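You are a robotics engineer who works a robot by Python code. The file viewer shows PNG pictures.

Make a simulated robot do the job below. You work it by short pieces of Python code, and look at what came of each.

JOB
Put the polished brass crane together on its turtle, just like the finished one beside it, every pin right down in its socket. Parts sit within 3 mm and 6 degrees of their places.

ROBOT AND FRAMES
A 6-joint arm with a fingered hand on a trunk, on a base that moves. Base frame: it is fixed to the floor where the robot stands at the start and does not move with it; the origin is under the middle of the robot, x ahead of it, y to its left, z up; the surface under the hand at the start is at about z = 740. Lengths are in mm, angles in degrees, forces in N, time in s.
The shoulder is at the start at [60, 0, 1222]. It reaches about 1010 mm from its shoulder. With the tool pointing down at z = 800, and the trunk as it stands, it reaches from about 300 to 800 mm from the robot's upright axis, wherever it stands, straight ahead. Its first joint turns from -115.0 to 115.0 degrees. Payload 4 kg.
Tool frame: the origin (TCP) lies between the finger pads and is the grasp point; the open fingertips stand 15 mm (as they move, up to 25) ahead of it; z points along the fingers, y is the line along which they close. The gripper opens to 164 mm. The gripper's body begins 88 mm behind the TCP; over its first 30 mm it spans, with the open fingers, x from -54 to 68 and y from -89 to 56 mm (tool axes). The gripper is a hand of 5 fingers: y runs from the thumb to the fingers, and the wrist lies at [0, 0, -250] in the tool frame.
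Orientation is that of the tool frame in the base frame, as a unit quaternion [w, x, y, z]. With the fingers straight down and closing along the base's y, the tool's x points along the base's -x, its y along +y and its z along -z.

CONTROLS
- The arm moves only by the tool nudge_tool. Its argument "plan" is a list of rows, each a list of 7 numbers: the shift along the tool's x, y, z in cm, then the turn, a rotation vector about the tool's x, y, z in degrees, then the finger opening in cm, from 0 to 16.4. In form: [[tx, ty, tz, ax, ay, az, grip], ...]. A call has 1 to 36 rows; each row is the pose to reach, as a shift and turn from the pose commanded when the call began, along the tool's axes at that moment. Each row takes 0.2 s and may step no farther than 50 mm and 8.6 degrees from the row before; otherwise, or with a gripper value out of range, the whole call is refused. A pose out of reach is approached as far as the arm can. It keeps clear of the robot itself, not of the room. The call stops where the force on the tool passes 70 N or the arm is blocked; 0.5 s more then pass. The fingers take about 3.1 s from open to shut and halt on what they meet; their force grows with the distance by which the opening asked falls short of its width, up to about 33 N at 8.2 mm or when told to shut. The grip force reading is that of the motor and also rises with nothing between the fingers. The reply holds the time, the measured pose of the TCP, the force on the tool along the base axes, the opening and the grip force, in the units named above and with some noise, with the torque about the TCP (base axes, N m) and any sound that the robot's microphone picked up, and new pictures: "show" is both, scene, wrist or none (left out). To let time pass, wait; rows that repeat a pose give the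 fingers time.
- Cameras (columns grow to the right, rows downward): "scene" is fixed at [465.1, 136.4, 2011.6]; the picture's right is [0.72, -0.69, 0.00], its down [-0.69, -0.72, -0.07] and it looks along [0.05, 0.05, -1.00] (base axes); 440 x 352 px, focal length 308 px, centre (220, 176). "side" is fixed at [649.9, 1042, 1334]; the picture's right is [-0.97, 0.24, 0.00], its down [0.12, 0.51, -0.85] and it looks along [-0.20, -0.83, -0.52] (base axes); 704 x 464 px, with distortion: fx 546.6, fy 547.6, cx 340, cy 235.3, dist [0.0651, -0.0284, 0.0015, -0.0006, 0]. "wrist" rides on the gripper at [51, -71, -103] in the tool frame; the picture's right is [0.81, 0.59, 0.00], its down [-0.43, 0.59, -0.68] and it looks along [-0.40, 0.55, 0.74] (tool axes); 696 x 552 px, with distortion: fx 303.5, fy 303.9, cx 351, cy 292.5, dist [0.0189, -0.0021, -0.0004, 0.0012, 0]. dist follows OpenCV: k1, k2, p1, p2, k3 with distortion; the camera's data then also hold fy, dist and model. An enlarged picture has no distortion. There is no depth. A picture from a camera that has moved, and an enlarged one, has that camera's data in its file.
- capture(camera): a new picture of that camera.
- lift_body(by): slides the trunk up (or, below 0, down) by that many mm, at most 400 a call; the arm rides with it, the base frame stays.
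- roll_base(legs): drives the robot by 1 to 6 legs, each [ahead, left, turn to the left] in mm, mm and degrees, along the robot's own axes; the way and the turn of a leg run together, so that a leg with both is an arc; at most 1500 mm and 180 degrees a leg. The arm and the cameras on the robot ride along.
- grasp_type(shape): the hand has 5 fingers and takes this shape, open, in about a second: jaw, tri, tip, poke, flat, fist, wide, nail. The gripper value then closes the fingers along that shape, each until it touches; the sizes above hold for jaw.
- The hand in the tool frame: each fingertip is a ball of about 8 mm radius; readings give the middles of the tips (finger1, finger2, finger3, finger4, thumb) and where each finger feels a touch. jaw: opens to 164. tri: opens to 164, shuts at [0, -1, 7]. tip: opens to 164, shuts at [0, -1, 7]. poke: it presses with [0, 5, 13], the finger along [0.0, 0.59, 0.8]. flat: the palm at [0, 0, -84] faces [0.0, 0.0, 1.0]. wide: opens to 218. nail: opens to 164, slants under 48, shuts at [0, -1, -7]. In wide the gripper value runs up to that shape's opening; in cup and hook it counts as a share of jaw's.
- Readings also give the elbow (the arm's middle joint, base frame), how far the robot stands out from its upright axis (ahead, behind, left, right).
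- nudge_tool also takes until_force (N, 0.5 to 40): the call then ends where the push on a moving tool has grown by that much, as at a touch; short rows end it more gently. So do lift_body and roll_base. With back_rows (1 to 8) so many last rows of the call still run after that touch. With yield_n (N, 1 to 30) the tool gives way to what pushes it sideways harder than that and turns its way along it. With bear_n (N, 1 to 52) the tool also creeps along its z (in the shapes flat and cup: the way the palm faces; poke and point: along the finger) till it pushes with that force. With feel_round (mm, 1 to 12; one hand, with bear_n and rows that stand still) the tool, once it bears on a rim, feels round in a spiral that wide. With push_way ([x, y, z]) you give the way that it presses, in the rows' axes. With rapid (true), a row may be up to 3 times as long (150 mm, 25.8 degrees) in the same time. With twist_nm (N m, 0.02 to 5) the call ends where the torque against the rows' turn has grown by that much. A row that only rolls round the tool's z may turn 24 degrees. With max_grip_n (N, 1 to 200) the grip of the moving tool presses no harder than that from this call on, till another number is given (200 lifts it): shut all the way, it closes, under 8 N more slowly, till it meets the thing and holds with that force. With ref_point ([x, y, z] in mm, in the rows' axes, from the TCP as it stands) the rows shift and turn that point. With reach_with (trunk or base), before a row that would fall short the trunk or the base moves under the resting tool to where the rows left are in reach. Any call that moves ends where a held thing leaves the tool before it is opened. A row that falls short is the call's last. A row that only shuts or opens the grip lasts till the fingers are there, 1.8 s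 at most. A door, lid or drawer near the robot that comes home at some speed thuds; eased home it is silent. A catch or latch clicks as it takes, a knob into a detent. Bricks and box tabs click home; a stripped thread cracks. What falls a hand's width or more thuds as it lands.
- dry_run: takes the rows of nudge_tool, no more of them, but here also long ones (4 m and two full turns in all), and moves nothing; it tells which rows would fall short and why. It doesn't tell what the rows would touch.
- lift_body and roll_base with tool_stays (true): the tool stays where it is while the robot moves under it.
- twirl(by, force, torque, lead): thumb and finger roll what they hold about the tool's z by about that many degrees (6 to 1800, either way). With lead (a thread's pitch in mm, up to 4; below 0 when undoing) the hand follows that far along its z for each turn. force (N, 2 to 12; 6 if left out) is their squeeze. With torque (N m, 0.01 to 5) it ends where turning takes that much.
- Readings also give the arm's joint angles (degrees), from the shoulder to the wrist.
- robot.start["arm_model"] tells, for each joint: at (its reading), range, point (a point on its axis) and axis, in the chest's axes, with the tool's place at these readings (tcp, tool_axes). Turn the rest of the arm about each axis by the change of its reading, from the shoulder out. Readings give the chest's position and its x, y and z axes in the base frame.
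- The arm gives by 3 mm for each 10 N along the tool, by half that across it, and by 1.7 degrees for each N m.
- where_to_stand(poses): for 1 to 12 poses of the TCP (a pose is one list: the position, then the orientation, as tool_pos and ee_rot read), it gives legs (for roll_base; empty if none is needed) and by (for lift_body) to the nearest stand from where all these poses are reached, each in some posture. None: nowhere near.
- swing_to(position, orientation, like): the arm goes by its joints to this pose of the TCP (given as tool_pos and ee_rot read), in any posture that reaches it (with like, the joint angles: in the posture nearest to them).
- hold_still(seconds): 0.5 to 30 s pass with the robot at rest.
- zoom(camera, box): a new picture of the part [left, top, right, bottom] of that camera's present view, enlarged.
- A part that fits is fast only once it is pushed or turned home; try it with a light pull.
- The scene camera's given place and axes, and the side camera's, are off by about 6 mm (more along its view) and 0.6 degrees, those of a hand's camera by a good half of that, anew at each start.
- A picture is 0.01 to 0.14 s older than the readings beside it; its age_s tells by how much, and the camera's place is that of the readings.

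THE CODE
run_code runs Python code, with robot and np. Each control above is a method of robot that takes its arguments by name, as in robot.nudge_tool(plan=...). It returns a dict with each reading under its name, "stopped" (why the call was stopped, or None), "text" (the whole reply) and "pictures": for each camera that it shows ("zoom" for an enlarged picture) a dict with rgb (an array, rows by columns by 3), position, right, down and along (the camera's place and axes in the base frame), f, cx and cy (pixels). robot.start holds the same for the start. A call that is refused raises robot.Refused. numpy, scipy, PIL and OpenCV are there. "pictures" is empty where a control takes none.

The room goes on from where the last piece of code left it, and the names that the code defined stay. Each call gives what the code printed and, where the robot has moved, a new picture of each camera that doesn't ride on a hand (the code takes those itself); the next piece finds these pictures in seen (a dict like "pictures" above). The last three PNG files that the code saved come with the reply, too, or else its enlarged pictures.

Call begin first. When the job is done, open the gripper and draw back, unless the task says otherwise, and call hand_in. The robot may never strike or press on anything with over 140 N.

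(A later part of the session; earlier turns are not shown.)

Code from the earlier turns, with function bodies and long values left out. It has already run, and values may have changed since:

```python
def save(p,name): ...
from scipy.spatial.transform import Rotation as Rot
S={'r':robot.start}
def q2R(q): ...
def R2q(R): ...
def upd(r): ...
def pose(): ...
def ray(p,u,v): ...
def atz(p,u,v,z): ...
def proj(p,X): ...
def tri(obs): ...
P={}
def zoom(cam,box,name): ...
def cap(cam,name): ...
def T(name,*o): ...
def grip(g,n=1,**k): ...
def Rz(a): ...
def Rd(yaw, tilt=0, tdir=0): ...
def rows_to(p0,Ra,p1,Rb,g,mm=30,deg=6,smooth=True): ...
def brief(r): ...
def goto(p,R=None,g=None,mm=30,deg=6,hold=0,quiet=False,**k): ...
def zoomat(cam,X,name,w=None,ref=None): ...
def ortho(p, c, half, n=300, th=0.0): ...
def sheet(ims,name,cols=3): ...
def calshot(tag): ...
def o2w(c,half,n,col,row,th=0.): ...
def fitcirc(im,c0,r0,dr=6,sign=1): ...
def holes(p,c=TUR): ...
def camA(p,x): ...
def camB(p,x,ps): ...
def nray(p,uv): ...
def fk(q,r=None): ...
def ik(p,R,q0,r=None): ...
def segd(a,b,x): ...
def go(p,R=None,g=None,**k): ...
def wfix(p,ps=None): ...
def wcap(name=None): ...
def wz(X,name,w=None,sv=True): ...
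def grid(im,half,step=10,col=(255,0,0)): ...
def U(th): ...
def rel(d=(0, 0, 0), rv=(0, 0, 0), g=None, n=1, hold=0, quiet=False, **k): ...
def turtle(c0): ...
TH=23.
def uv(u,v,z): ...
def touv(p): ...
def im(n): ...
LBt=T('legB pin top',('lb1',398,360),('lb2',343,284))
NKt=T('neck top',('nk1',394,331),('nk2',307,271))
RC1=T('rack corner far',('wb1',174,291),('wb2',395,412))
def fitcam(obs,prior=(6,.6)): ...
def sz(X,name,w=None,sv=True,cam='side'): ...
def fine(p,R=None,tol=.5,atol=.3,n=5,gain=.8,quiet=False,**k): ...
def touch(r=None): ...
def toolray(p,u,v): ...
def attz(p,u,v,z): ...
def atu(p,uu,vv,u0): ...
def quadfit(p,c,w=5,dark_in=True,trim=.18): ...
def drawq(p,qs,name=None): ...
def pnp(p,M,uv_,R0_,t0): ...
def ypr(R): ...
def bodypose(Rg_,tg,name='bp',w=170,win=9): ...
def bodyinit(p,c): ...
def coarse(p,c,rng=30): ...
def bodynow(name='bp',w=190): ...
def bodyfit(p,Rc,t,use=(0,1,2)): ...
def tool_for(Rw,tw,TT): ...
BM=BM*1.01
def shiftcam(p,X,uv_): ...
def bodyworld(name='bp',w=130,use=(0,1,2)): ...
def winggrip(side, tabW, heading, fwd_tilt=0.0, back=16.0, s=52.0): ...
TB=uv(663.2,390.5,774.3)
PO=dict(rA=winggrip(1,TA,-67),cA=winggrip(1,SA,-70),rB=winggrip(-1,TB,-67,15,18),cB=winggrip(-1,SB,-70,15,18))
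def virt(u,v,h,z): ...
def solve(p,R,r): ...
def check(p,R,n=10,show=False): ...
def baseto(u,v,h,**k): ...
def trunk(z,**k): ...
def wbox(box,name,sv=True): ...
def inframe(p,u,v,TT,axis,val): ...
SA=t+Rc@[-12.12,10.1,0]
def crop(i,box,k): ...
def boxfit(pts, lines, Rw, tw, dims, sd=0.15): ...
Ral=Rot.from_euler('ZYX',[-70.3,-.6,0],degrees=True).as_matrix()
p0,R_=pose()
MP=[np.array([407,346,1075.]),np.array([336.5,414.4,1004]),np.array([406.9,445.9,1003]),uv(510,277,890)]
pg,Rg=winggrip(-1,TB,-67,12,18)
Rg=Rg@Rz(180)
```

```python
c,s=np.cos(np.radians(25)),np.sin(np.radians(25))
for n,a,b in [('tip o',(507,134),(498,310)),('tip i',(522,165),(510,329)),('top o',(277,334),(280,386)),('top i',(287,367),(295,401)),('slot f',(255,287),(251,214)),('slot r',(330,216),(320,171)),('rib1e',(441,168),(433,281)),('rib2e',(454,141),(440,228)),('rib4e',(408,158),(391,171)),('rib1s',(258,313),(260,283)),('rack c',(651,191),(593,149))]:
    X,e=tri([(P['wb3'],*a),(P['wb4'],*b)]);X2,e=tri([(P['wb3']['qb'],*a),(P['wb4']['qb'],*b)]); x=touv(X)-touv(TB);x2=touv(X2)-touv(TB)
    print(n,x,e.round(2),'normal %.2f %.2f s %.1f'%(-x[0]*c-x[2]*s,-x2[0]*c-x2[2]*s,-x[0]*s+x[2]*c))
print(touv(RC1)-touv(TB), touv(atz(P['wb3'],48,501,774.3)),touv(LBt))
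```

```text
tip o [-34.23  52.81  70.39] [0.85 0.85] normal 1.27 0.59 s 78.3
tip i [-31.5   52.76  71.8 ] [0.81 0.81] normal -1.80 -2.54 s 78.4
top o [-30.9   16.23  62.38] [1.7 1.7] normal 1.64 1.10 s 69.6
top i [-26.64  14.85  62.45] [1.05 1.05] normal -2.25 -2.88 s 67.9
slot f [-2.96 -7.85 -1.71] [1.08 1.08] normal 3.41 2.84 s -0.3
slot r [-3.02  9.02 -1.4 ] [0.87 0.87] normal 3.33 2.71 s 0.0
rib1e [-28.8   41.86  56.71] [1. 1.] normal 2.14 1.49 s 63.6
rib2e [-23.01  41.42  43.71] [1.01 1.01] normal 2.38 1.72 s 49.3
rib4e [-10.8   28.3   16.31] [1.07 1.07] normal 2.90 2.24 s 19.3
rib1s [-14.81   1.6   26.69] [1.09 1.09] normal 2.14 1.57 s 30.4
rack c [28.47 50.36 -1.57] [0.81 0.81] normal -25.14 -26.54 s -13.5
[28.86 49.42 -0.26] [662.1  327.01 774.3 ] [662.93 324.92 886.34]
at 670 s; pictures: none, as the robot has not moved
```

```python
r=rel(g=28,hold=4,max_grip_n=10)
pg=winggrip(-1,TB,-67,12,18)[0]+1.4*Rg[:,1]+1.0*Rg[:,2]
go(pg-45*Rg[:,2],Rg,mm=5,until_force=2.5); fine(pg-45*Rg[:,2],Rg,gain=.6,tol=1,n=2)
go(pg,Rg,mm=3,until_force=2.5); fine(pg,Rg,gain=.6,tol=.6,n=5)
wcap(); wz(TB+[-20,10,25],'wb5',240)
for g in (16,10):
    r=rel(g=g,hold=3,max_grip_n=7); print(r['fingertips'],touch())
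r=rel(g=0,hold=5,max_grip_n=7); print(r['fingertips'],touch())
r=rel(g=0,hold=5,max_grip_n=14); print(r['fingertips'],touch())
r=rel(g=0,hold=5,max_grip_n=22); print(r['fingertips'],touch())
wcap(); wz(TB+[-20,10,25],'wb6',240); sz(pg,'z2',200)
```

```text
pos [395.6 628.3 883.1] z [0.463, -0.036, -0.886] yaw -72.2 F [-0.07, 0.07, -0.2] gap 27.9 gf 0.0 stop None
pos [412.5 630.6 861. ] z [0.462, -0.023, -0.887] yaw -71.9 F [-0.1, 0.2, 0.0] gap 27.9 gf 0.0 stop None
fine 2 [ 0.08  0.75 -0.01] [ 0.17 -0.46  0.44] [-0.3, 0.6, -0.4]
pos [433.1 629.5 822. ] z [0.458, -0.025, -0.888] yaw -71.9 F [-0.3, -0.4, -0.4] gap 27.9 gf 0.1 stop None
fine 5 [ 0.06  0.   -0.81] [-0.08 -0.02 -0.25] [0.8, 0.0, 0.1]
pos [431.7 628.4 821.8] z [0.462, -0.027, -0.887] yaw -71.9 F [-0.16, -0.11, 0.02] gap 15.9 gf 0.2 stop None
[[112.2, -37.7, -10.7], [8.6, 12.4, 6.2], [-9.3, 12.9, 6.7], [-106.3, -34.6, -4.8], [-0.3, -17.2, 6.3]] none
pos [431.7 628.4 821.7] z [0.462, -0.027, -0.887] yaw -71.9 F [0.18, -0.06, -0.16] gap 12.4 gf 7.1 stop None
[[103.3, -34.0, -1.2], [7.1, 7.7, 4.8], [-7.0, 7.8, 5.2], [-101.4, -33.3, -1.6], [0.4, -8.7, 3.4]]  [-, -, -, -, [0.3, -3.7, 4.0]]
pos [431.7 628.4 821.7] z [0.462, -0.027, -0.887] yaw -71.9 F [-0.19, -0.02, -0.05] gap 12.4 gf 7.0 stop None
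[[89.4, -29.0, 4.9], [7.1, 7.7, 4.8], [-7.0, 7.8, 5.2], [-89.7, -28.9, 4.8], [0.4, -8.7, 3.4]]  [-, -, -, -, [0.3, -2.4, 3.8]]
pos [431.7 628.4 821.6] z [0.462, -0.027, -0.887] yaw -71.9 F [0.19, -0.09, -0.03] gap 10.4 gf 14.0 stop None
[[89.4, -29.0, 4.9], [6.1, 6.7, 5.0], [-6.2, 6.9, 3.6], [-89.7, -28.9, 4.8], [-0.4, -8.0, 4.0]]  [-, [4.2, 3.7, 3.6], [-3.6, 4.2, 4.3], -, [0.2, -2.7, 4.4]]
pos [431.8 628.4 821.4] z [0.462, -0.027, -0.887] yaw -71.9 F [0.32, -0.11, 0.34] gap 10.4 gf 21.9 stop None
[[89.4, -29.0, 4.9], [6.1, 6.7, 5.0], [-6.2, 6.9, 3.6], [-89.7, -28.9, 4.8], [-0.4, -8.0, 4.0]]  [-, [3.6, 3.2, 4.0], [-4.4, 3.0, 3.9], -, [0.2, -2.5, 3.5]]
at 691 s; pictures: scene, side, wb5.png, wb6.png, z2.png
```

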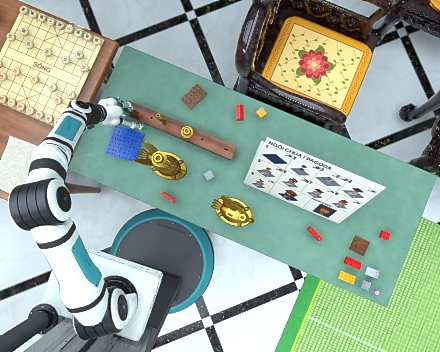

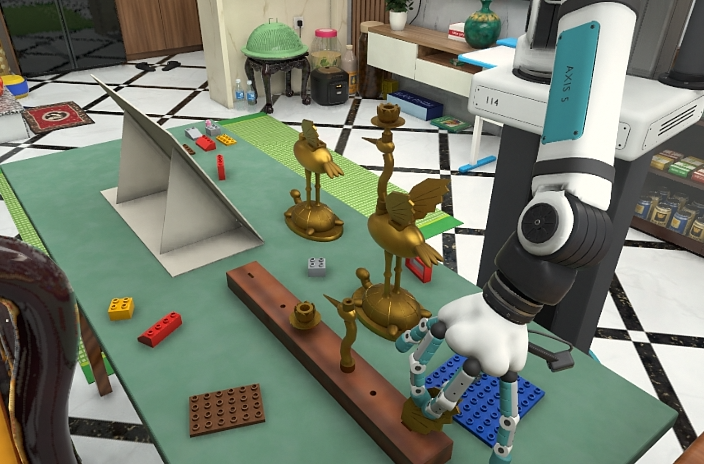

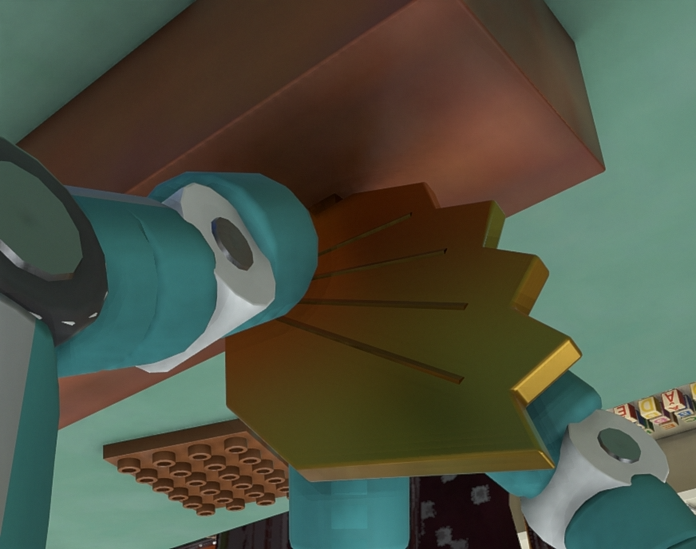

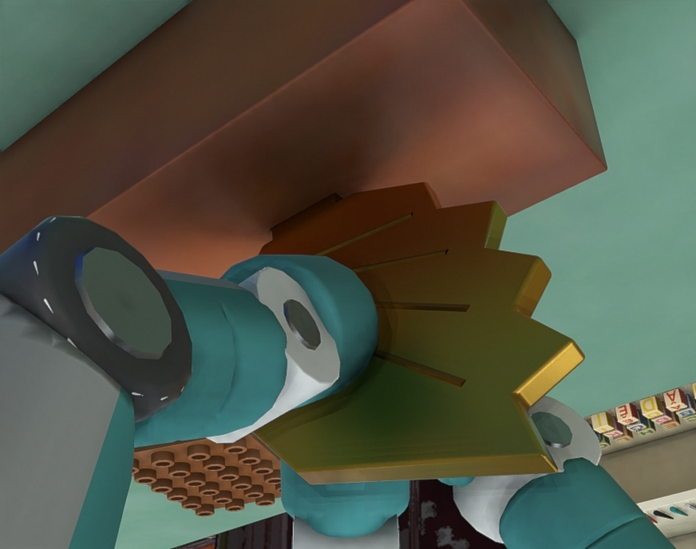

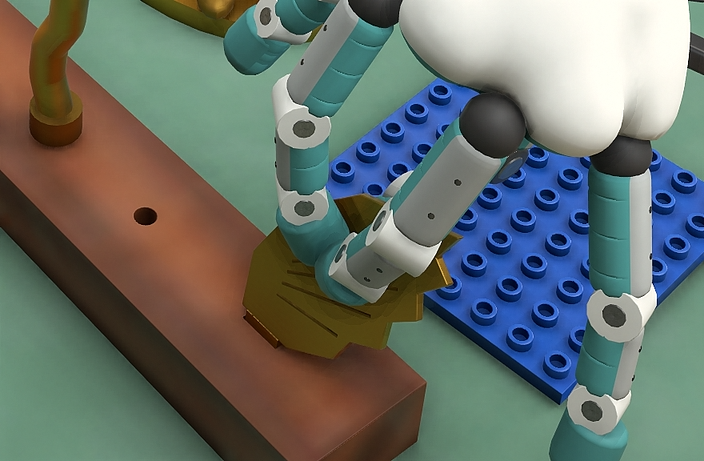

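```python
p0,R_=pose(); S['wingT']=(R_.T@Rz(-66.9),R_.T@(TB+[0,0,-1]+.5*U(TH+90)-p0))
BOX=[275,130,425,249]
for i in range(5):
    r=rel((0,0,4),n=3,hold=2,until_force=5)
    if r['stopped']: break
else:
    r=rel((0,0,12),n=4,hold=2,until_force=5);print(touch())
wcap(); wbox(BOX,'g1',False); sz(TB+[0,0,18],'z2',sv=False); sheet([im('g1'),crop(im('z2'),(280,110,440,330),3)],'sh1',2)
```

```text
pos [431.3 628.3 823.7] z [0.462, -0.027, -0.887] yaw -71.9 F [0.05, 0.41, -0.6] gap 10.4 gf 21.4 stop None
pos [431.3 629.5 828.4] z [0.462, -0.027, -0.887] yaw -71.9 F [-0.03, -0.02, -0.83] gap 10.4 gf 22.4 stop None
pos [431.2 628.3 833.1] z [0.462, -0.027, -0.887] yaw -71.9 F [-0.29, -0.17, -1.1] gap 10.4 gf 22.2 stop None
pos [432.4 628.8 836.3] z [0.462, -0.027, -0.887] yaw -71.9 F [-0.36, -0.09, -1.24] gap 10.4 gf 22.4 stop None
pos [429.9 628.9 841.4] z [0.462, -0.027, -0.887] yaw -71.9 F [-0.22, 0.21, -0.73] gap 10.0 gf 22.3 stop None
pos [431.1 629.6 854.1] z [0.462, -0.027, -0.887] yaw -71.9 F [0.01, -0.05, -0.86] gap 10.0 gf 21.5 stop None
 [-, [4.0, 2.5, 3.4], [-4.1, 3.5, 4.2], -, [0.4, -3.1, 4.3]]
at 699 s; pictures: scene, side, sh1.png
```

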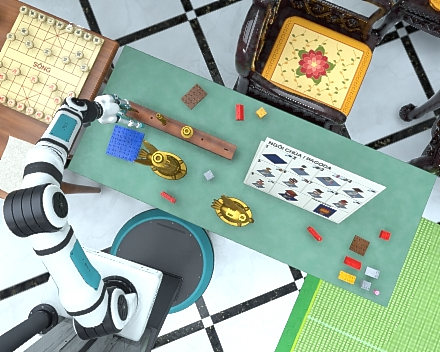

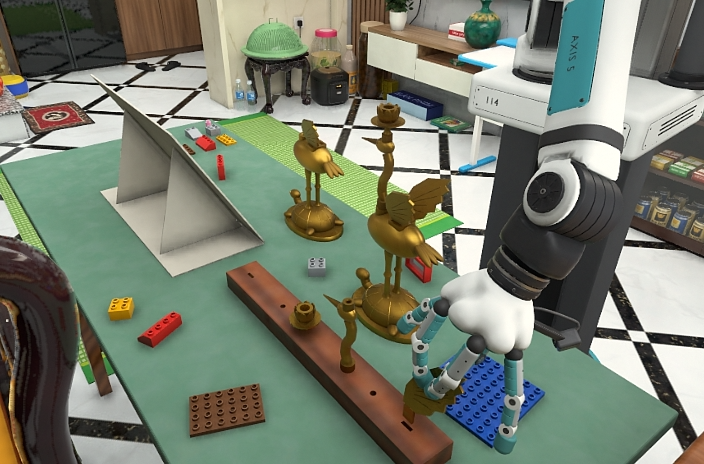

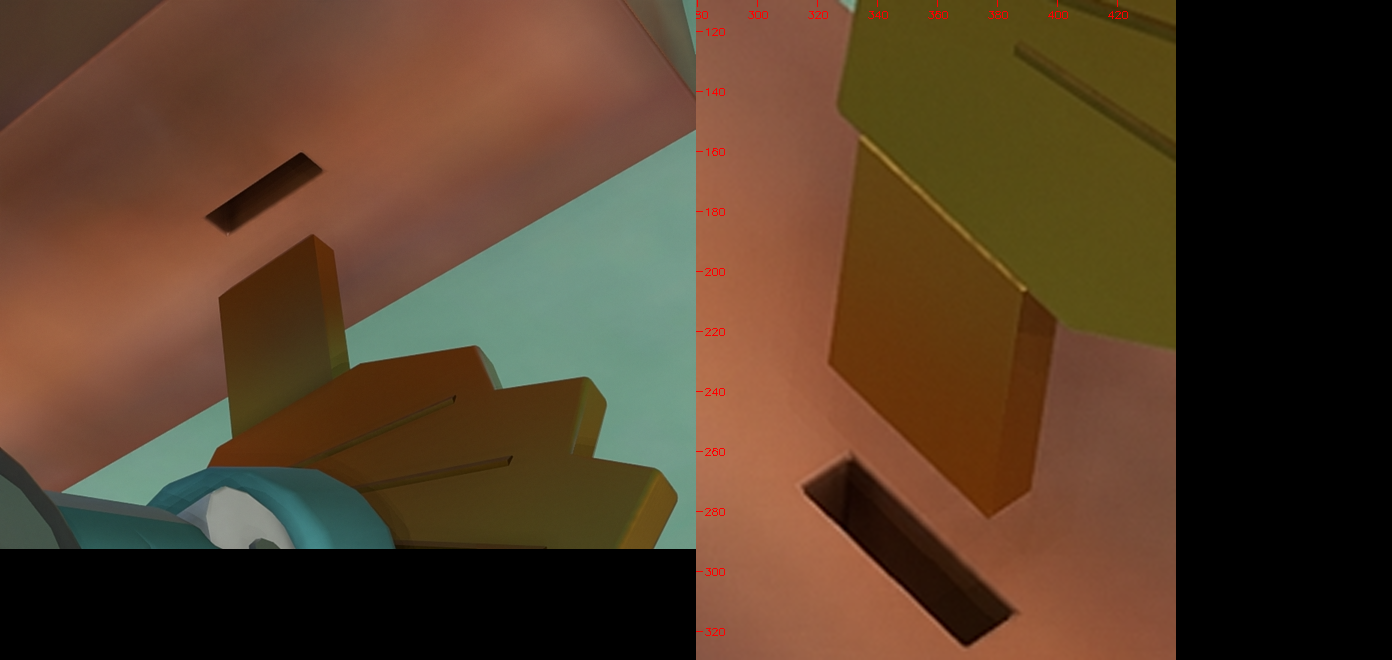

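```python
g=P['g1']['qb']; p0,R_=P['g1']['ps']
Xs=np.array([atz(g,u,v,773.8) for u,v in [(205,217),(301,152),(323,170),(228,234)]]); print([touv(x)-touv(TB) for x in Xs])
qs_=shiftcam(P['z2'],Xs,np.array([(331.2,260.8),(386.5,313.8),(369.5,325.2),(314.8,271.5)]))
Rw=R_@S['wingT'][0]; tw=p0+R_@S['wingT'][1]-[0,0,19]; print(tw,ypr(Rw))
Rtab,ttab=boxfit([(g,1,-1,219,297),(g,-1,-1,312,234),(g,-1,1,334,251),(qs_,1,1,323.5,230.8),(qs_,-1,1,377.2,282.2),(qs_,-1,-1,391.2,272.5)],
  [(g,1,-1,232,437),(g,-1,-1,331,378),(g,-1,1,350,367),(qs_,1,1,333.8,155.5),(qs_,-1,1,388.8,206.8),(qs_,-1,-1,399.5,216.8)],Rw,tw,np.array([16.2,3.55]))
S['tabT']=(R_.T@Rtab,R_.T@(ttab-p0))
Rc,t=S['bodyW']; SB=t+Rc@[-12.12,-10.1,0]
ptB,RtB=tool_for(Ral,SB+[0,0,-19],S['tabT']); print(touv(ptB))
for u,v,h,z in [(0,-330,28,1100),(-100,-200,28,1100),(-130,-131,28,1100),(-130,-131,28,1050),(-100,-300,28,1100),(-150,0,28,1100)]:
    r=virt(u,v,h,z); o=[]
    for dz in (0,100):
        d=np.array(r['chest axes'])@(ptB-r['chest position']); az=np.degrees(np.arctan2(d[1],d[0]-60)); q,e=ik(ptB+[0,0,dz],RtB,[-az,20,0,120,0,40,40],r); o+=[q.round(0),round(e,1)]
    print(u,v,h,z,*o)
```

```text
[array([-3.39, -6.45, -0.5 ]), array([-3.58, 10.18, -0.5 ]), array([ 0.79, 10.3 , -0.5 ]), array([ 1.15, -6.42, -0.5 ])]
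shift [1.17 0.17] 1.285143538650118
[457.   620.35 787.  ] [-66.9   0.    0. ]
bottom [455.71 620.4  787.01] ypr [-66.04  -1.3    0.64] dims [15.96  4.04] res [-0.08  0.03  0.12  0.07 -0.08 -0.05 -0.02  0.09 -0.01 -0.02  0.02 -0.01 -0.01 -0.07  0.09  0.   -0.04  0.09] sd [0.08 0.07 0.09 0.29 0.32 0.44]
[418.21 -97.67 974.66]
0 -330 28 1100 [-42.   5.   0. 129. -37.  46.  80.] 0.0 [-42.  -4.   0. 123. -31.  59.  69.] 0.0
-100 -200 28 1100 [-18.   6.   0. 128. -38.  36.  59.] 0.0 [-18.  -3.   0. 121. -29.  49.  46.] 0.0
-130 -131 28 1100 [ -7.   7.   0. 126. -35.  31.  47.] 0.0 [ -7.  -2.   0. 120. -26.  44.  35.] 0.0
-130 -131 28 1050 [ -7.   2.   0. 124. -30.  38.  40.] 0.0 [ -7.  -5.   0. 115. -23.  51.  31.] 0.0
-100 -300 28 1100 [-30.  13.   0. 119. -37.  43.  68.] 0.0 [-30.   4.   0. 113. -30.  55.  58.] 0.0
-150 0 28 1100 [ 11.   9.   0. 124. -25.  25.  22.] 0.0 [ 11.   0.   0. 118. -17.  39.  11.] 0.0
at 699 s; pictures: none, as the robot has not moved
```

```python
p0,R_=pose()
go(p0+[0,0,200],R_,mm=12)
trunk(1290)
r=baseto(-20,-330,28,until_force=10)
pt,Rt_=tool_for(Ral,SB+[0,0,150],S['tabT']); print(check(pt,Rt_,show=True))
go(uv(470,-70,1190),Rt_,mm=12)
trunk(1150,tool_stays=True)
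go(pt,Rt_,mm=10)
trunk(1100,tool_stays=True)
pt,Rt_=tool_for(Ral,SB+[0,0,80],S['tabT']); go(pt,Rt_,mm=8)
pt,Rt_=tool_for(Ral,SB+[0,0,35],S['tabT']); go(pt,Rt_,mm=5,until_force=2.5); fine(pt,Rt_,gain=.6,tol=1,n=3)
wcap('w1'); wbox(BOX,'g2'); sz(SB+[0,0,40],'z2'); print(S['r']['joint angles'])
```

```text
pos [ 431.   627.8 1051.2] z [0.462, -0.027, -0.887] yaw -71.9 F [0.8, 0.1, -1.7] gap 10.0 gf 22.5 stop None
trunk [-39.2, 102.0, 1289.0] [-31.0, 31.0, 0.0, 87.3, -31.1, 52.4, 56.0] None
base [ -15.03 -333.32] 28.4 None
pos [ 586.5  217.1 1190.3] z [0.463, -0.028, -0.886] yaw -71.9 F [-1.1, 0.0, -0.7] gap 10.0 gf 21.7 stop None
[-40.97   8.48   0.   127.83 -38.93  43.86  81.68] model 241 leaflet 230 []
[]
pos [ 460.2  119.6 1190.8] z [0.445, -0.05, -0.894] yaw -76.1 F [-1.3, 0.2, -0.8] gap 10.0 gf 21.9 stop None
trunk [116.5, -312.7, 1153.0] [-38.3, 2.8, 0.0, 105.0, -27.7, 66.5, 60.5] None
pos [ 423.5   73.2 1142.3] z [0.445, -0.05, -0.894] yaw -76.1 F [1.2, -1.0, -0.8] gap 10.0 gf 21.9 stop None
trunk [116.6, -313.1, 1097.1] [-40.7, -6.2, 0.0, 113.8, -28.3, 68.0, 62.7] None
pos [ 422.2   72.6 1072.9] z [0.443, -0.055, -0.895] yaw -76.1 F [-0.3, 0.1, -0.5] gap 9.9 gf 22.2 stop None
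pos [ 424.6   73.3 1029.9] z [0.443, -0.054, -0.895] yaw -75.7 F [0.2, -0.4, 0.0] gap 9.9 gf 22.0 stop None
fine 3 [ 0.43 -0.4   1.56] [ 0.04 -0.14  0.11] [-0.5, 0.3, -1.3]
[-40.8, 0.9, 0.0, 123.6, -32.6, 53.5, 72.4]
at 734 s; pictures: scene, side, w1.png, g2.png, z2.png
```

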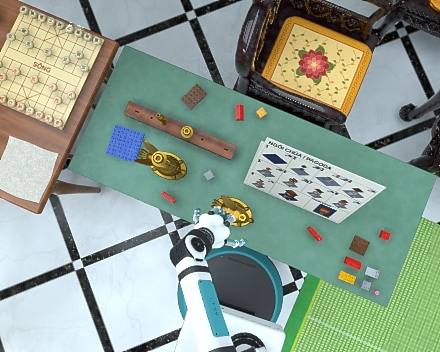

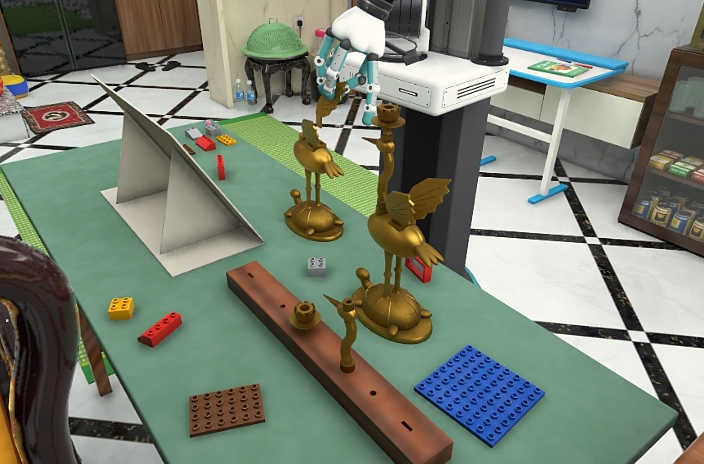

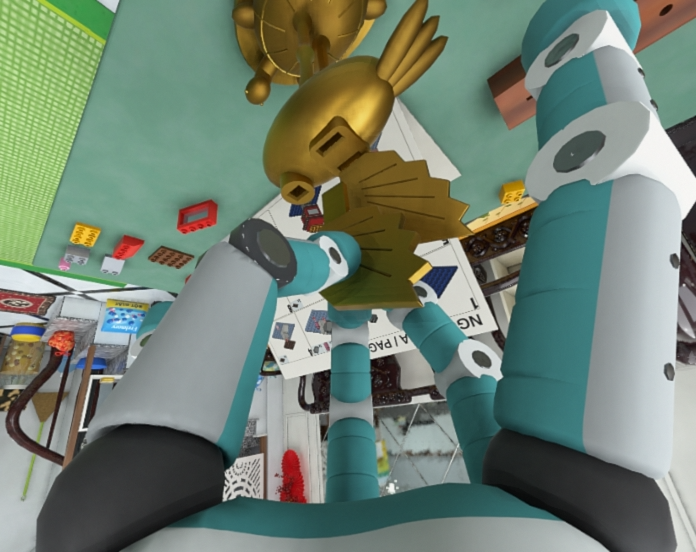

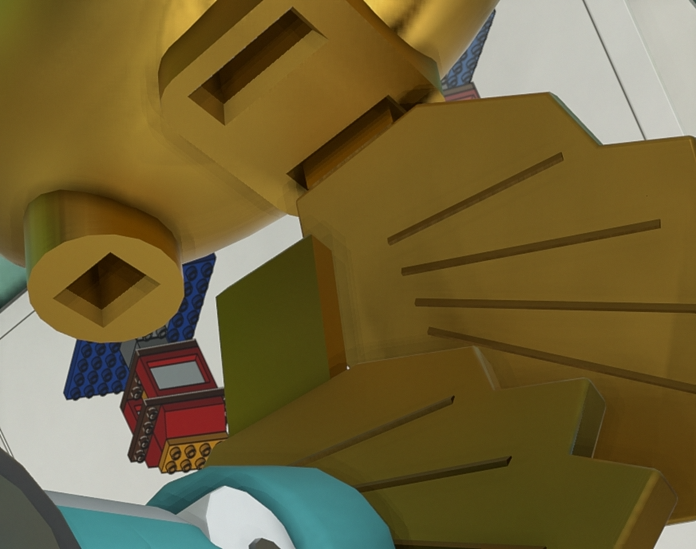

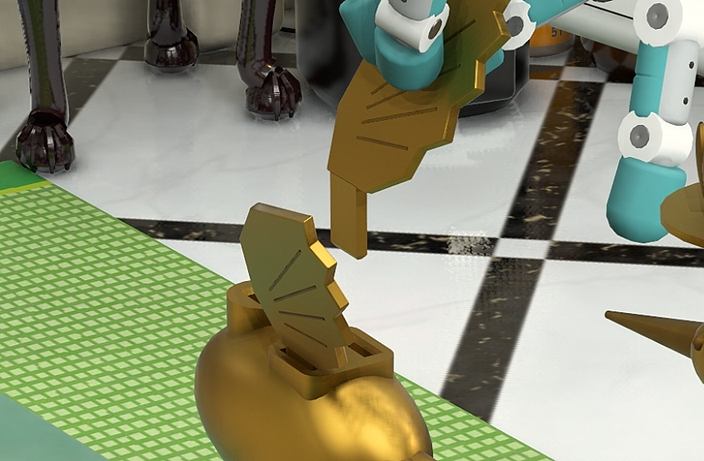

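```python
Rc,t=S['bodyW']; p=wz(t+Rc@np.array([8,-3,0.]),'bq',150,sv=False)
Rq,tq,e,qs=bodyfit(p['qb'],Rc,t,use=(0,2)); print(tq,ypr(Rq),e); i1=drawq(p,[qs])
ps_=P['z2']; Xb=BM@Rq.T+tq; print(proj(ps_,Xb).round(1).tolist())
p0,R_=pose(); tb=p0+R_@S['tabT'][1]; print('tab in slot frame',Rq.T@(tb-tq)-[-12.12,-10.1,0],ypr(Rq.T@R_@S['tabT'][0]))
sheet([i1,crop(im('z2'),(240,175,410,390),4)],'sh1',2)
```

```text
[456.39  57.26 929.53] [-69.99  -0.94  -1.15] 2.218623604226238
[[265.6, 300.9], [245.0, 287.7], [271.6, 281.0], [292.4, 294.0], [316.6, 365.7], [285.0, 345.1], [304.2, 340.1], [336.0, 360.5], [370.3, 351.2], [338.3, 331.1], [357.1, 326.1], [389.3, 346.1]]
tab in slot frame [ 3.52  1.1  30.08] [-0.41  0.35  0.99]
at 734 s; pictures: sh1.png
```

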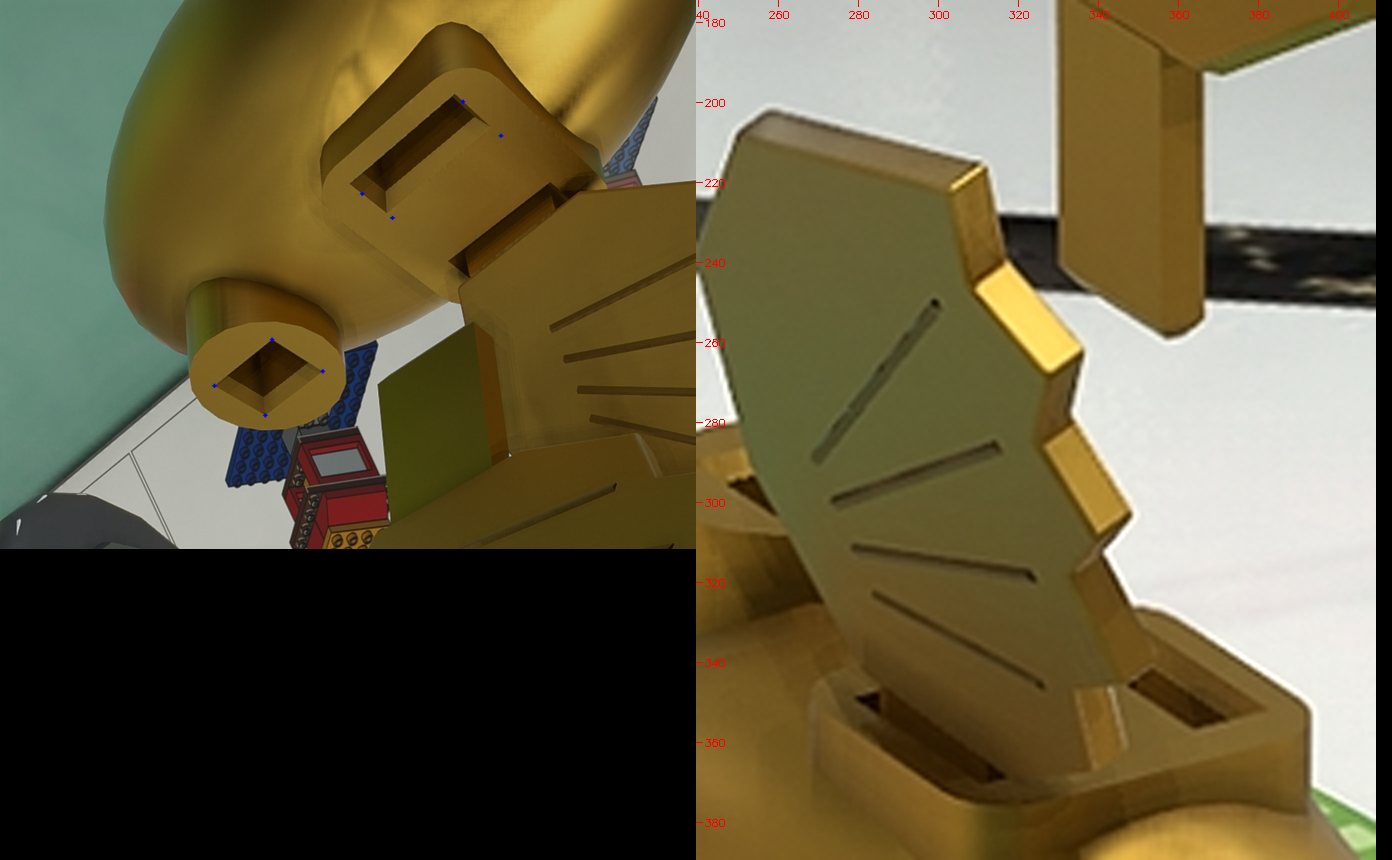

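```python
c=np.array(list(qs[:4])+[(449,260),(551,183),(488,126),(385,212),(350,183),(455,94)]); idx=[0,1,2,3,6,7,8,9,10,11]
Rq,tq,e=pnp(p['qb'],BM[idx],c,Rc,t); print(tq,ypr(Rq),e)
Xb=BM@Rq.T+tq
qs_=shiftcam(ps_,Xb[[8,11,4,5]],np.array([(366.8,356.3),(382.5,351.8),(312.3,370.3),(278.5,348.8)]))
print('tab in slot frame',Rq.T@(tb-tq)-[-12.12,-10.1,0],ypr(Rq.T@R_@S['tabT'][0]))
g=P['g2']['qb']
Rtab,ttab=boxfit([(g,1,-1,217,297),(g,-1,-1,311,235),(qs_,1,1,330.5,241.3),(qs_,-1,1,357.3,259.3),(qs_,-1,-1,366.5,256)],
  [(g,1,-1,229,433),(g,-1,-1,330,378),(g,-1,1,348,367),(qs_,1,1,329.6,177),(qs_,-1,1,355.8,188),(qs_,-1,-1,365.8,193)],R_@S['tabT'][0],tb,np.array([16.0,4]))
print('tab in slot frame',Rq.T@(ttab-tq)-[-12.12,-10.1,0],ypr(Rq.T@Rtab))
```

```text
[457.5   56.27 927.32] [-69.08  -2.32   0.05] 0.8565804238586247
shift [0.66 0.57] 1.8241152876668707
tab in slot frame [ 2.89  1.19 32.73] [-1.33  1.72 -0.25]
bottom [446.19  62.25 958.49] ypr [-70.86  -0.85  -0.47] dims [16.21  3.59] res [-0.17 -0.06  0.06 -0.21 -0.06  0.19 -0.18 -0.39 -0.04 -0.05 -0.14 -0.18  0.17 -0.05  0.09  0.04] sd [0.08 0.1  0.08 0.33 0.3  0.43]
tab in slot frame [ 3.76  1.7  31.54] [-1.78  1.47 -0.59]
at 734 s; pictures: none, as the robot has not moved
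```

```python
S['tabT']=(R_.T@Rtab,R_.T@((ttab+tb)/2-p0))
SBq=tq+Rq@[-12.12,-10.1,0]; Ral=Rot.from_euler('ZYX',[-69.8,-1.2,0],degrees=True).as_matrix()
pt,Rt_=tool_for(Ral,SBq+[0,0,8],S['tabT']); go(pt,Rt_,mm=3,until_force=2.5); fine(pt,Rt_,gain=.6,tol=.6,n=5,until_force=2.5)
wcap(); p=wz(tq+Rq@np.array([8,-3,0.]),'bq',130,sv=False)
sz(SB+[0,0,10],'z2',sv=False); sheet([im('bq'),crop(im('z2'),(260,150,420,300),4)],'sh1',2); print(proj(p['qb'],Xb).round(0).tolist())
```

```text
pos [ 420.6   76.3 1003.1] z [0.456, -0.056, -0.888] yaw -75.3 F [0.2, 0.4, -1.3] gap 9.9 gf 21.8 stop None
fine 5 [ 0.28  0.96 -0.31] [0.   0.   0.32] [-1.2, -0.1, -1.6]
[[315.0, 379.0], [246.0, 424.0], [187.0, 395.0], [256.0, 347.0], [628.0, 205.0], [505.0, 284.0], [468.0, 258.0], [593.0, 176.0], [524.0, 119.0], [397.0, 209.0], [354.0, 179.0], [482.0, 85.0]]
at 740 s; pictures: scene, side, sh1.png
```

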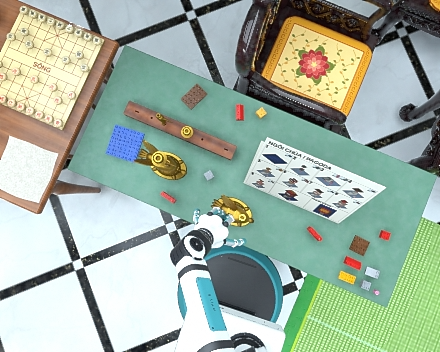

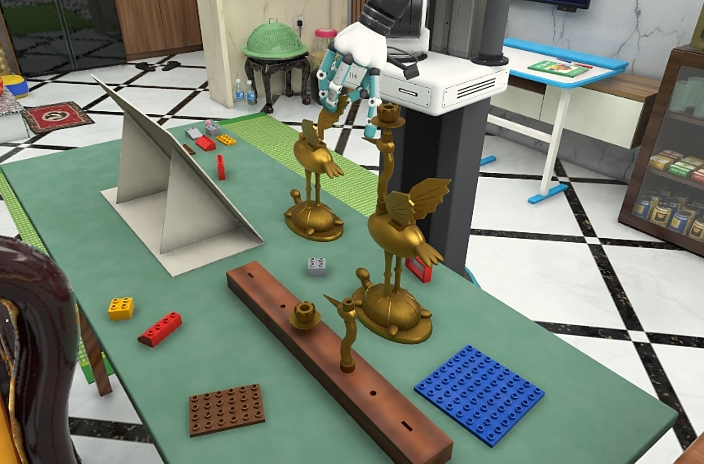

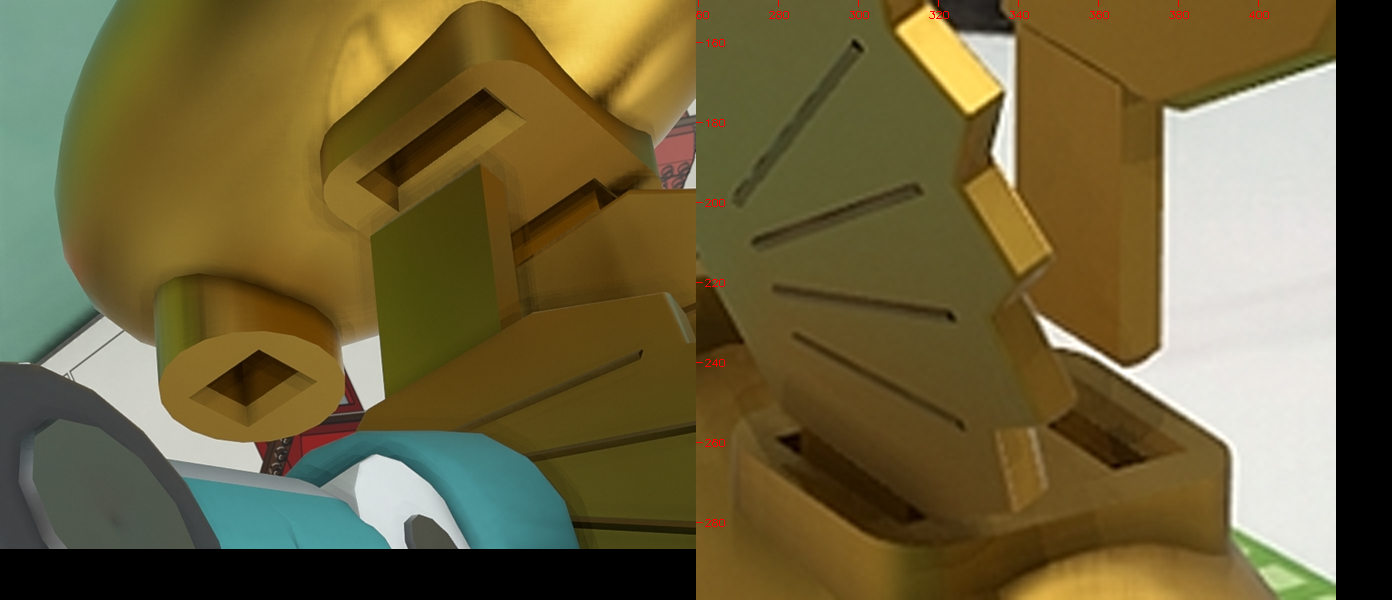

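```python
print('expected seat',pose()[0][2]-8.3-19)
for i in range(10):
    r=rel((0,0,-3.5),n=4,hold=2,until_force=3)
    if r['stopped']: break
wcap(); print(S['r']['mean force'],S['r']['wrist_torque'],touch()); wbox(BOX,'g3',False); sz(SA+[0,0,10],'z2',sv=False); sheet([im('g3'),im('z2')],'sh1',2)
```

```text
expected seat 975.6
pos [419.6  73.4 999. ] z [0.453, -0.052, -0.89] yaw -75.4 F [-0.5, -0.81, -1.22] gap 10.0 gf 21.8 stop None
pos [420.7  74.3 995.5] z [0.453, -0.052, -0.89] yaw -75.4 F [-0.04, -0.27, -1.04] gap 10.0 gf 22.4 stop None
pos [418.8  74.4 991.5] z [0.454, -0.051, -0.89] yaw -75.4 F [0.28, -0.07, -1.86] gap 9.8 gf 22.1 stop None
pos [420.1  73.6 988.3] z [0.454, -0.051, -0.89] yaw -75.4 F [0.24, 0.52, -1.24] gap 9.8 gf 22.3 stop None
pos [419.5  75.3 984.9] z [0.453, -0.052, -0.89] yaw -75.4 F [0.46, -0.31, -0.69] gap 9.8 gf 21.7 stop None
pos [418.8  75.8 983. ] z [0.454, -0.051, -0.89] yaw -75.4 F [-0.11, 0.12, -0.74] gap 9.8 gf 22.1 stop None
pos [419.7  73.6 978.2] z [0.454, -0.051, -0.89] yaw -75.4 F [0.29, 0.26, -0.58] gap 9.8 gf 22.2 stop None
pos [419.6  74.9 975.3] z [0.453, -0.052, -0.89] yaw -75.4 F [-0.04, 0.05, -1.1] gap 9.8 gf 22.0 stop None
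pos [419.   75.7 974.3] z [0.454, -0.051, -0.89] yaw -75.4 F [-0.5, -0.1, 1.0] gap 9.8 gf 22.3 stop stopped in row 4: the force on the tool changed by as much as was asked; the commanded pose now lies on the row's line, as far along as the tool got
[-0.25, 0.29, 0.46] [-0.02, -0.04, 0.0]  [-, [2.7, 3.1, 4.3], [-3.5, 2.4, 3.4], -, [-0.3, -3.2, 3.6]]
at 754 s; pictures: scene, side, sh1.png
```

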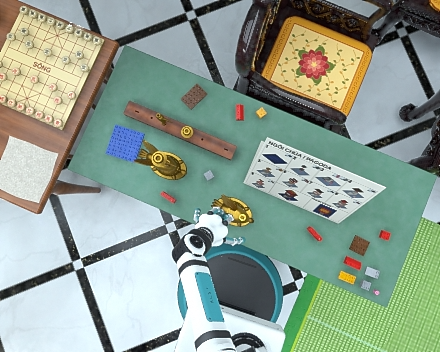

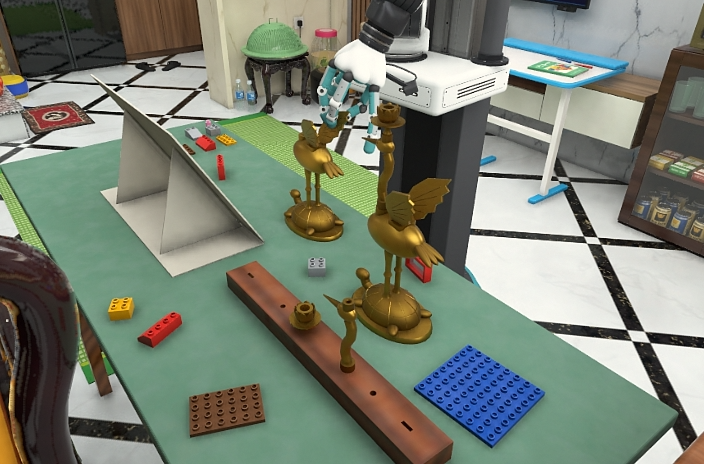

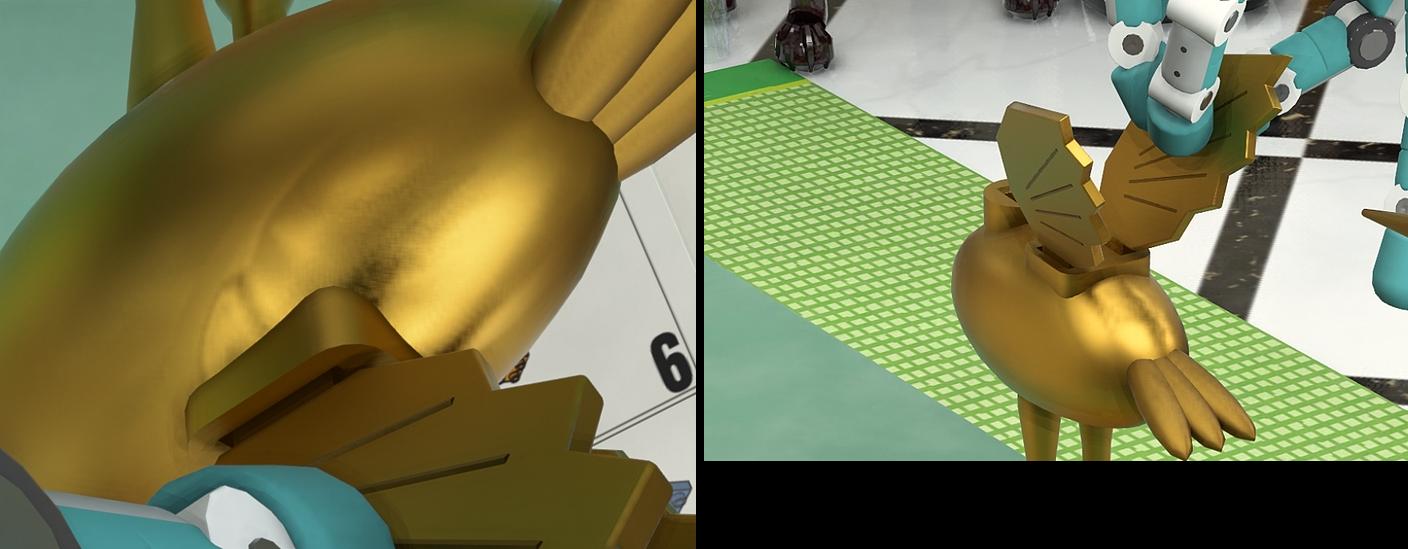

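```python
r=rel((0,0,-2),n=4,hold=2,until_force=5)
r=rel(g=0,hold=3,max_grip_n=6)
r=rel(g=26,hold=5); print(touch())
p0,R_=pose()
go(p0-60*R_[:,2],R_,mm=4,until_force=2.5)
go(p0-60*R_[:,2]+[0,0,50],R_,mm=8)
sz(SA+[0,0,10],'z2',150)
print(check(uv(440,-150,1090),Rd(-40),show=True))
```

```text
pos [417.8  74.2 972.7] z [0.454, -0.051, -0.89] yaw -75.4 F [-0.56, 0.7, 3.79] gap 9.9 gf 22.0 stop None
pos [418.2  73.7 972.4] z [0.454, -0.051, -0.89] yaw -75.4 F [-0.57, 0.92, 4.37] gap 10.0 gf 6.6 stop None
pos [420.1  73.2 973.5] z [0.453, -0.052, -0.89] yaw -75.4 F [0.03, 0.42, 0.25] gap 26.5 gf 0.1 stop None
none
pos [ 392.2   78.  1025.3] z [0.454, -0.051, -0.89] yaw -75.4 F [-0.2, -0.1, -0.3] gap 26.5 gf 0.0 stop None
pos [ 391.8   75.  1077.3] z [0.454, -0.051, -0.89] yaw -75.4 F [0.5, 0.4, 0.0] gap 26.5 gf 0.1 stop None
[-19.     0.92   0.   110.28   0.06  68.83  -2.73] model 275 leaflet 294 []
[]
at 766 s; pictures: scene, side, z2.png
```

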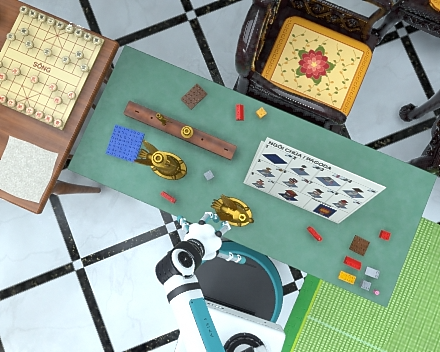

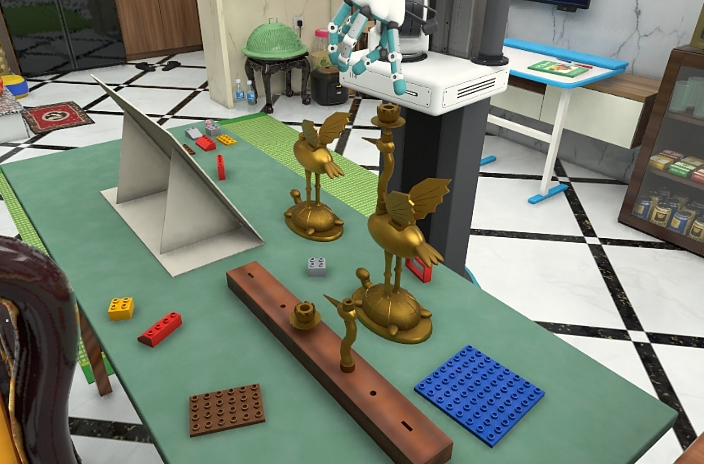

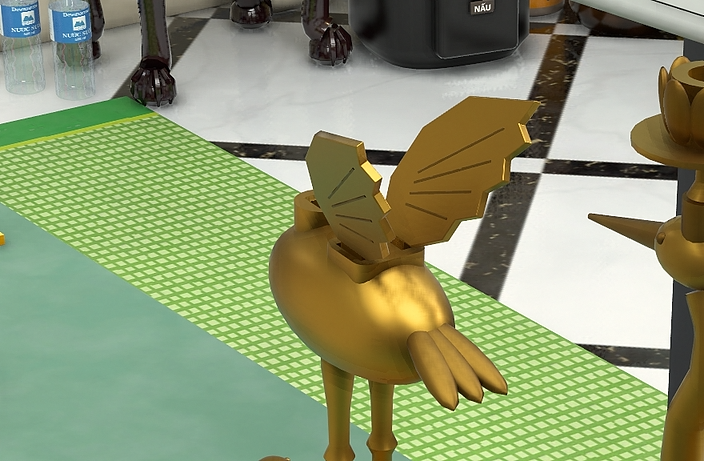

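```python
go(uv(440,-150,1100),Rd(-67),mm=10,deg=3)
trunk(1230)
r=baseto(0,20,28,until_force=10)
print(touv(pose()[0]))
go(uv(600,230,1200),Rd(-67),mm=15)
Rg=Rd(-67); G=NKt+2*U(-67)+0*U(TH); G[2]=879
go(uv(685,280,1100),Rg,mm=15)
print(check([G[0],G[1],950],Rg,show=True))
go([G[0],G[1],950],Rg,g=60,mm=10,hold=2); fine([G[0],G[1],945],Rg,gain=.6,tol=1,n=2)
wcap('w1'); wz(NKt-[0,0,30]+10*U(-67),'n3',170); sz(NKt-[0,0,30],'n4',160)
```

```text
pos [ 465.2   34.7 1099.1] z [-0.005, -0.004, -1.0] yaw -66.6 F [0.5, -0.4, 0.1] gap 26.5 gf 0.1 stop None
trunk [116.7, -312.1, 1229.5] [-18.9, 0.5, 0.0, 109.2, 0.1, 70.6, 23.8] None
base [ 0.85 13.  ] 28.1 None
pos [ 345.7  360.9 1230.5] z [-0.004, -0.002, -1.0] yaw -66.7 F [0.3, -0.2, 0.3] gap 26.5 gf 0.1 stop None
[ 459.23  197.13 1230.5 ]
pos [ 460.9  446.3 1201. ] z [-0.004, -0.002, -1.0] yaw -66.7 F [0.2, -0.2, -0.5] gap 26.5 gf 0.1 stop None
pos [ 523.5  524.3 1100.6] z [0.002, -0.001, -1.0] yaw -67.4 F [-0.9, -0.6, 0.7] gap 26.5 gf 0.0 stop None
[-17.25  52.48   0.    74.54   0.03  52.92  22.34] model 188 leaflet 394 []
[]
pos [505.4 506.4 949.5] z [0.001, -0.003, -1.0] yaw -66.8 F [-0.01, 0.13, 0.17] gap 60.6 gf 0.1 stop None
fine 2 [ 1.1  -0.95 -0.5 ] [-0.32  0.35  0.32] [0.2, -0.5, 0.2]
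at 792 s; pictures: scene, side, w1.png, n3.png, n4.png
```

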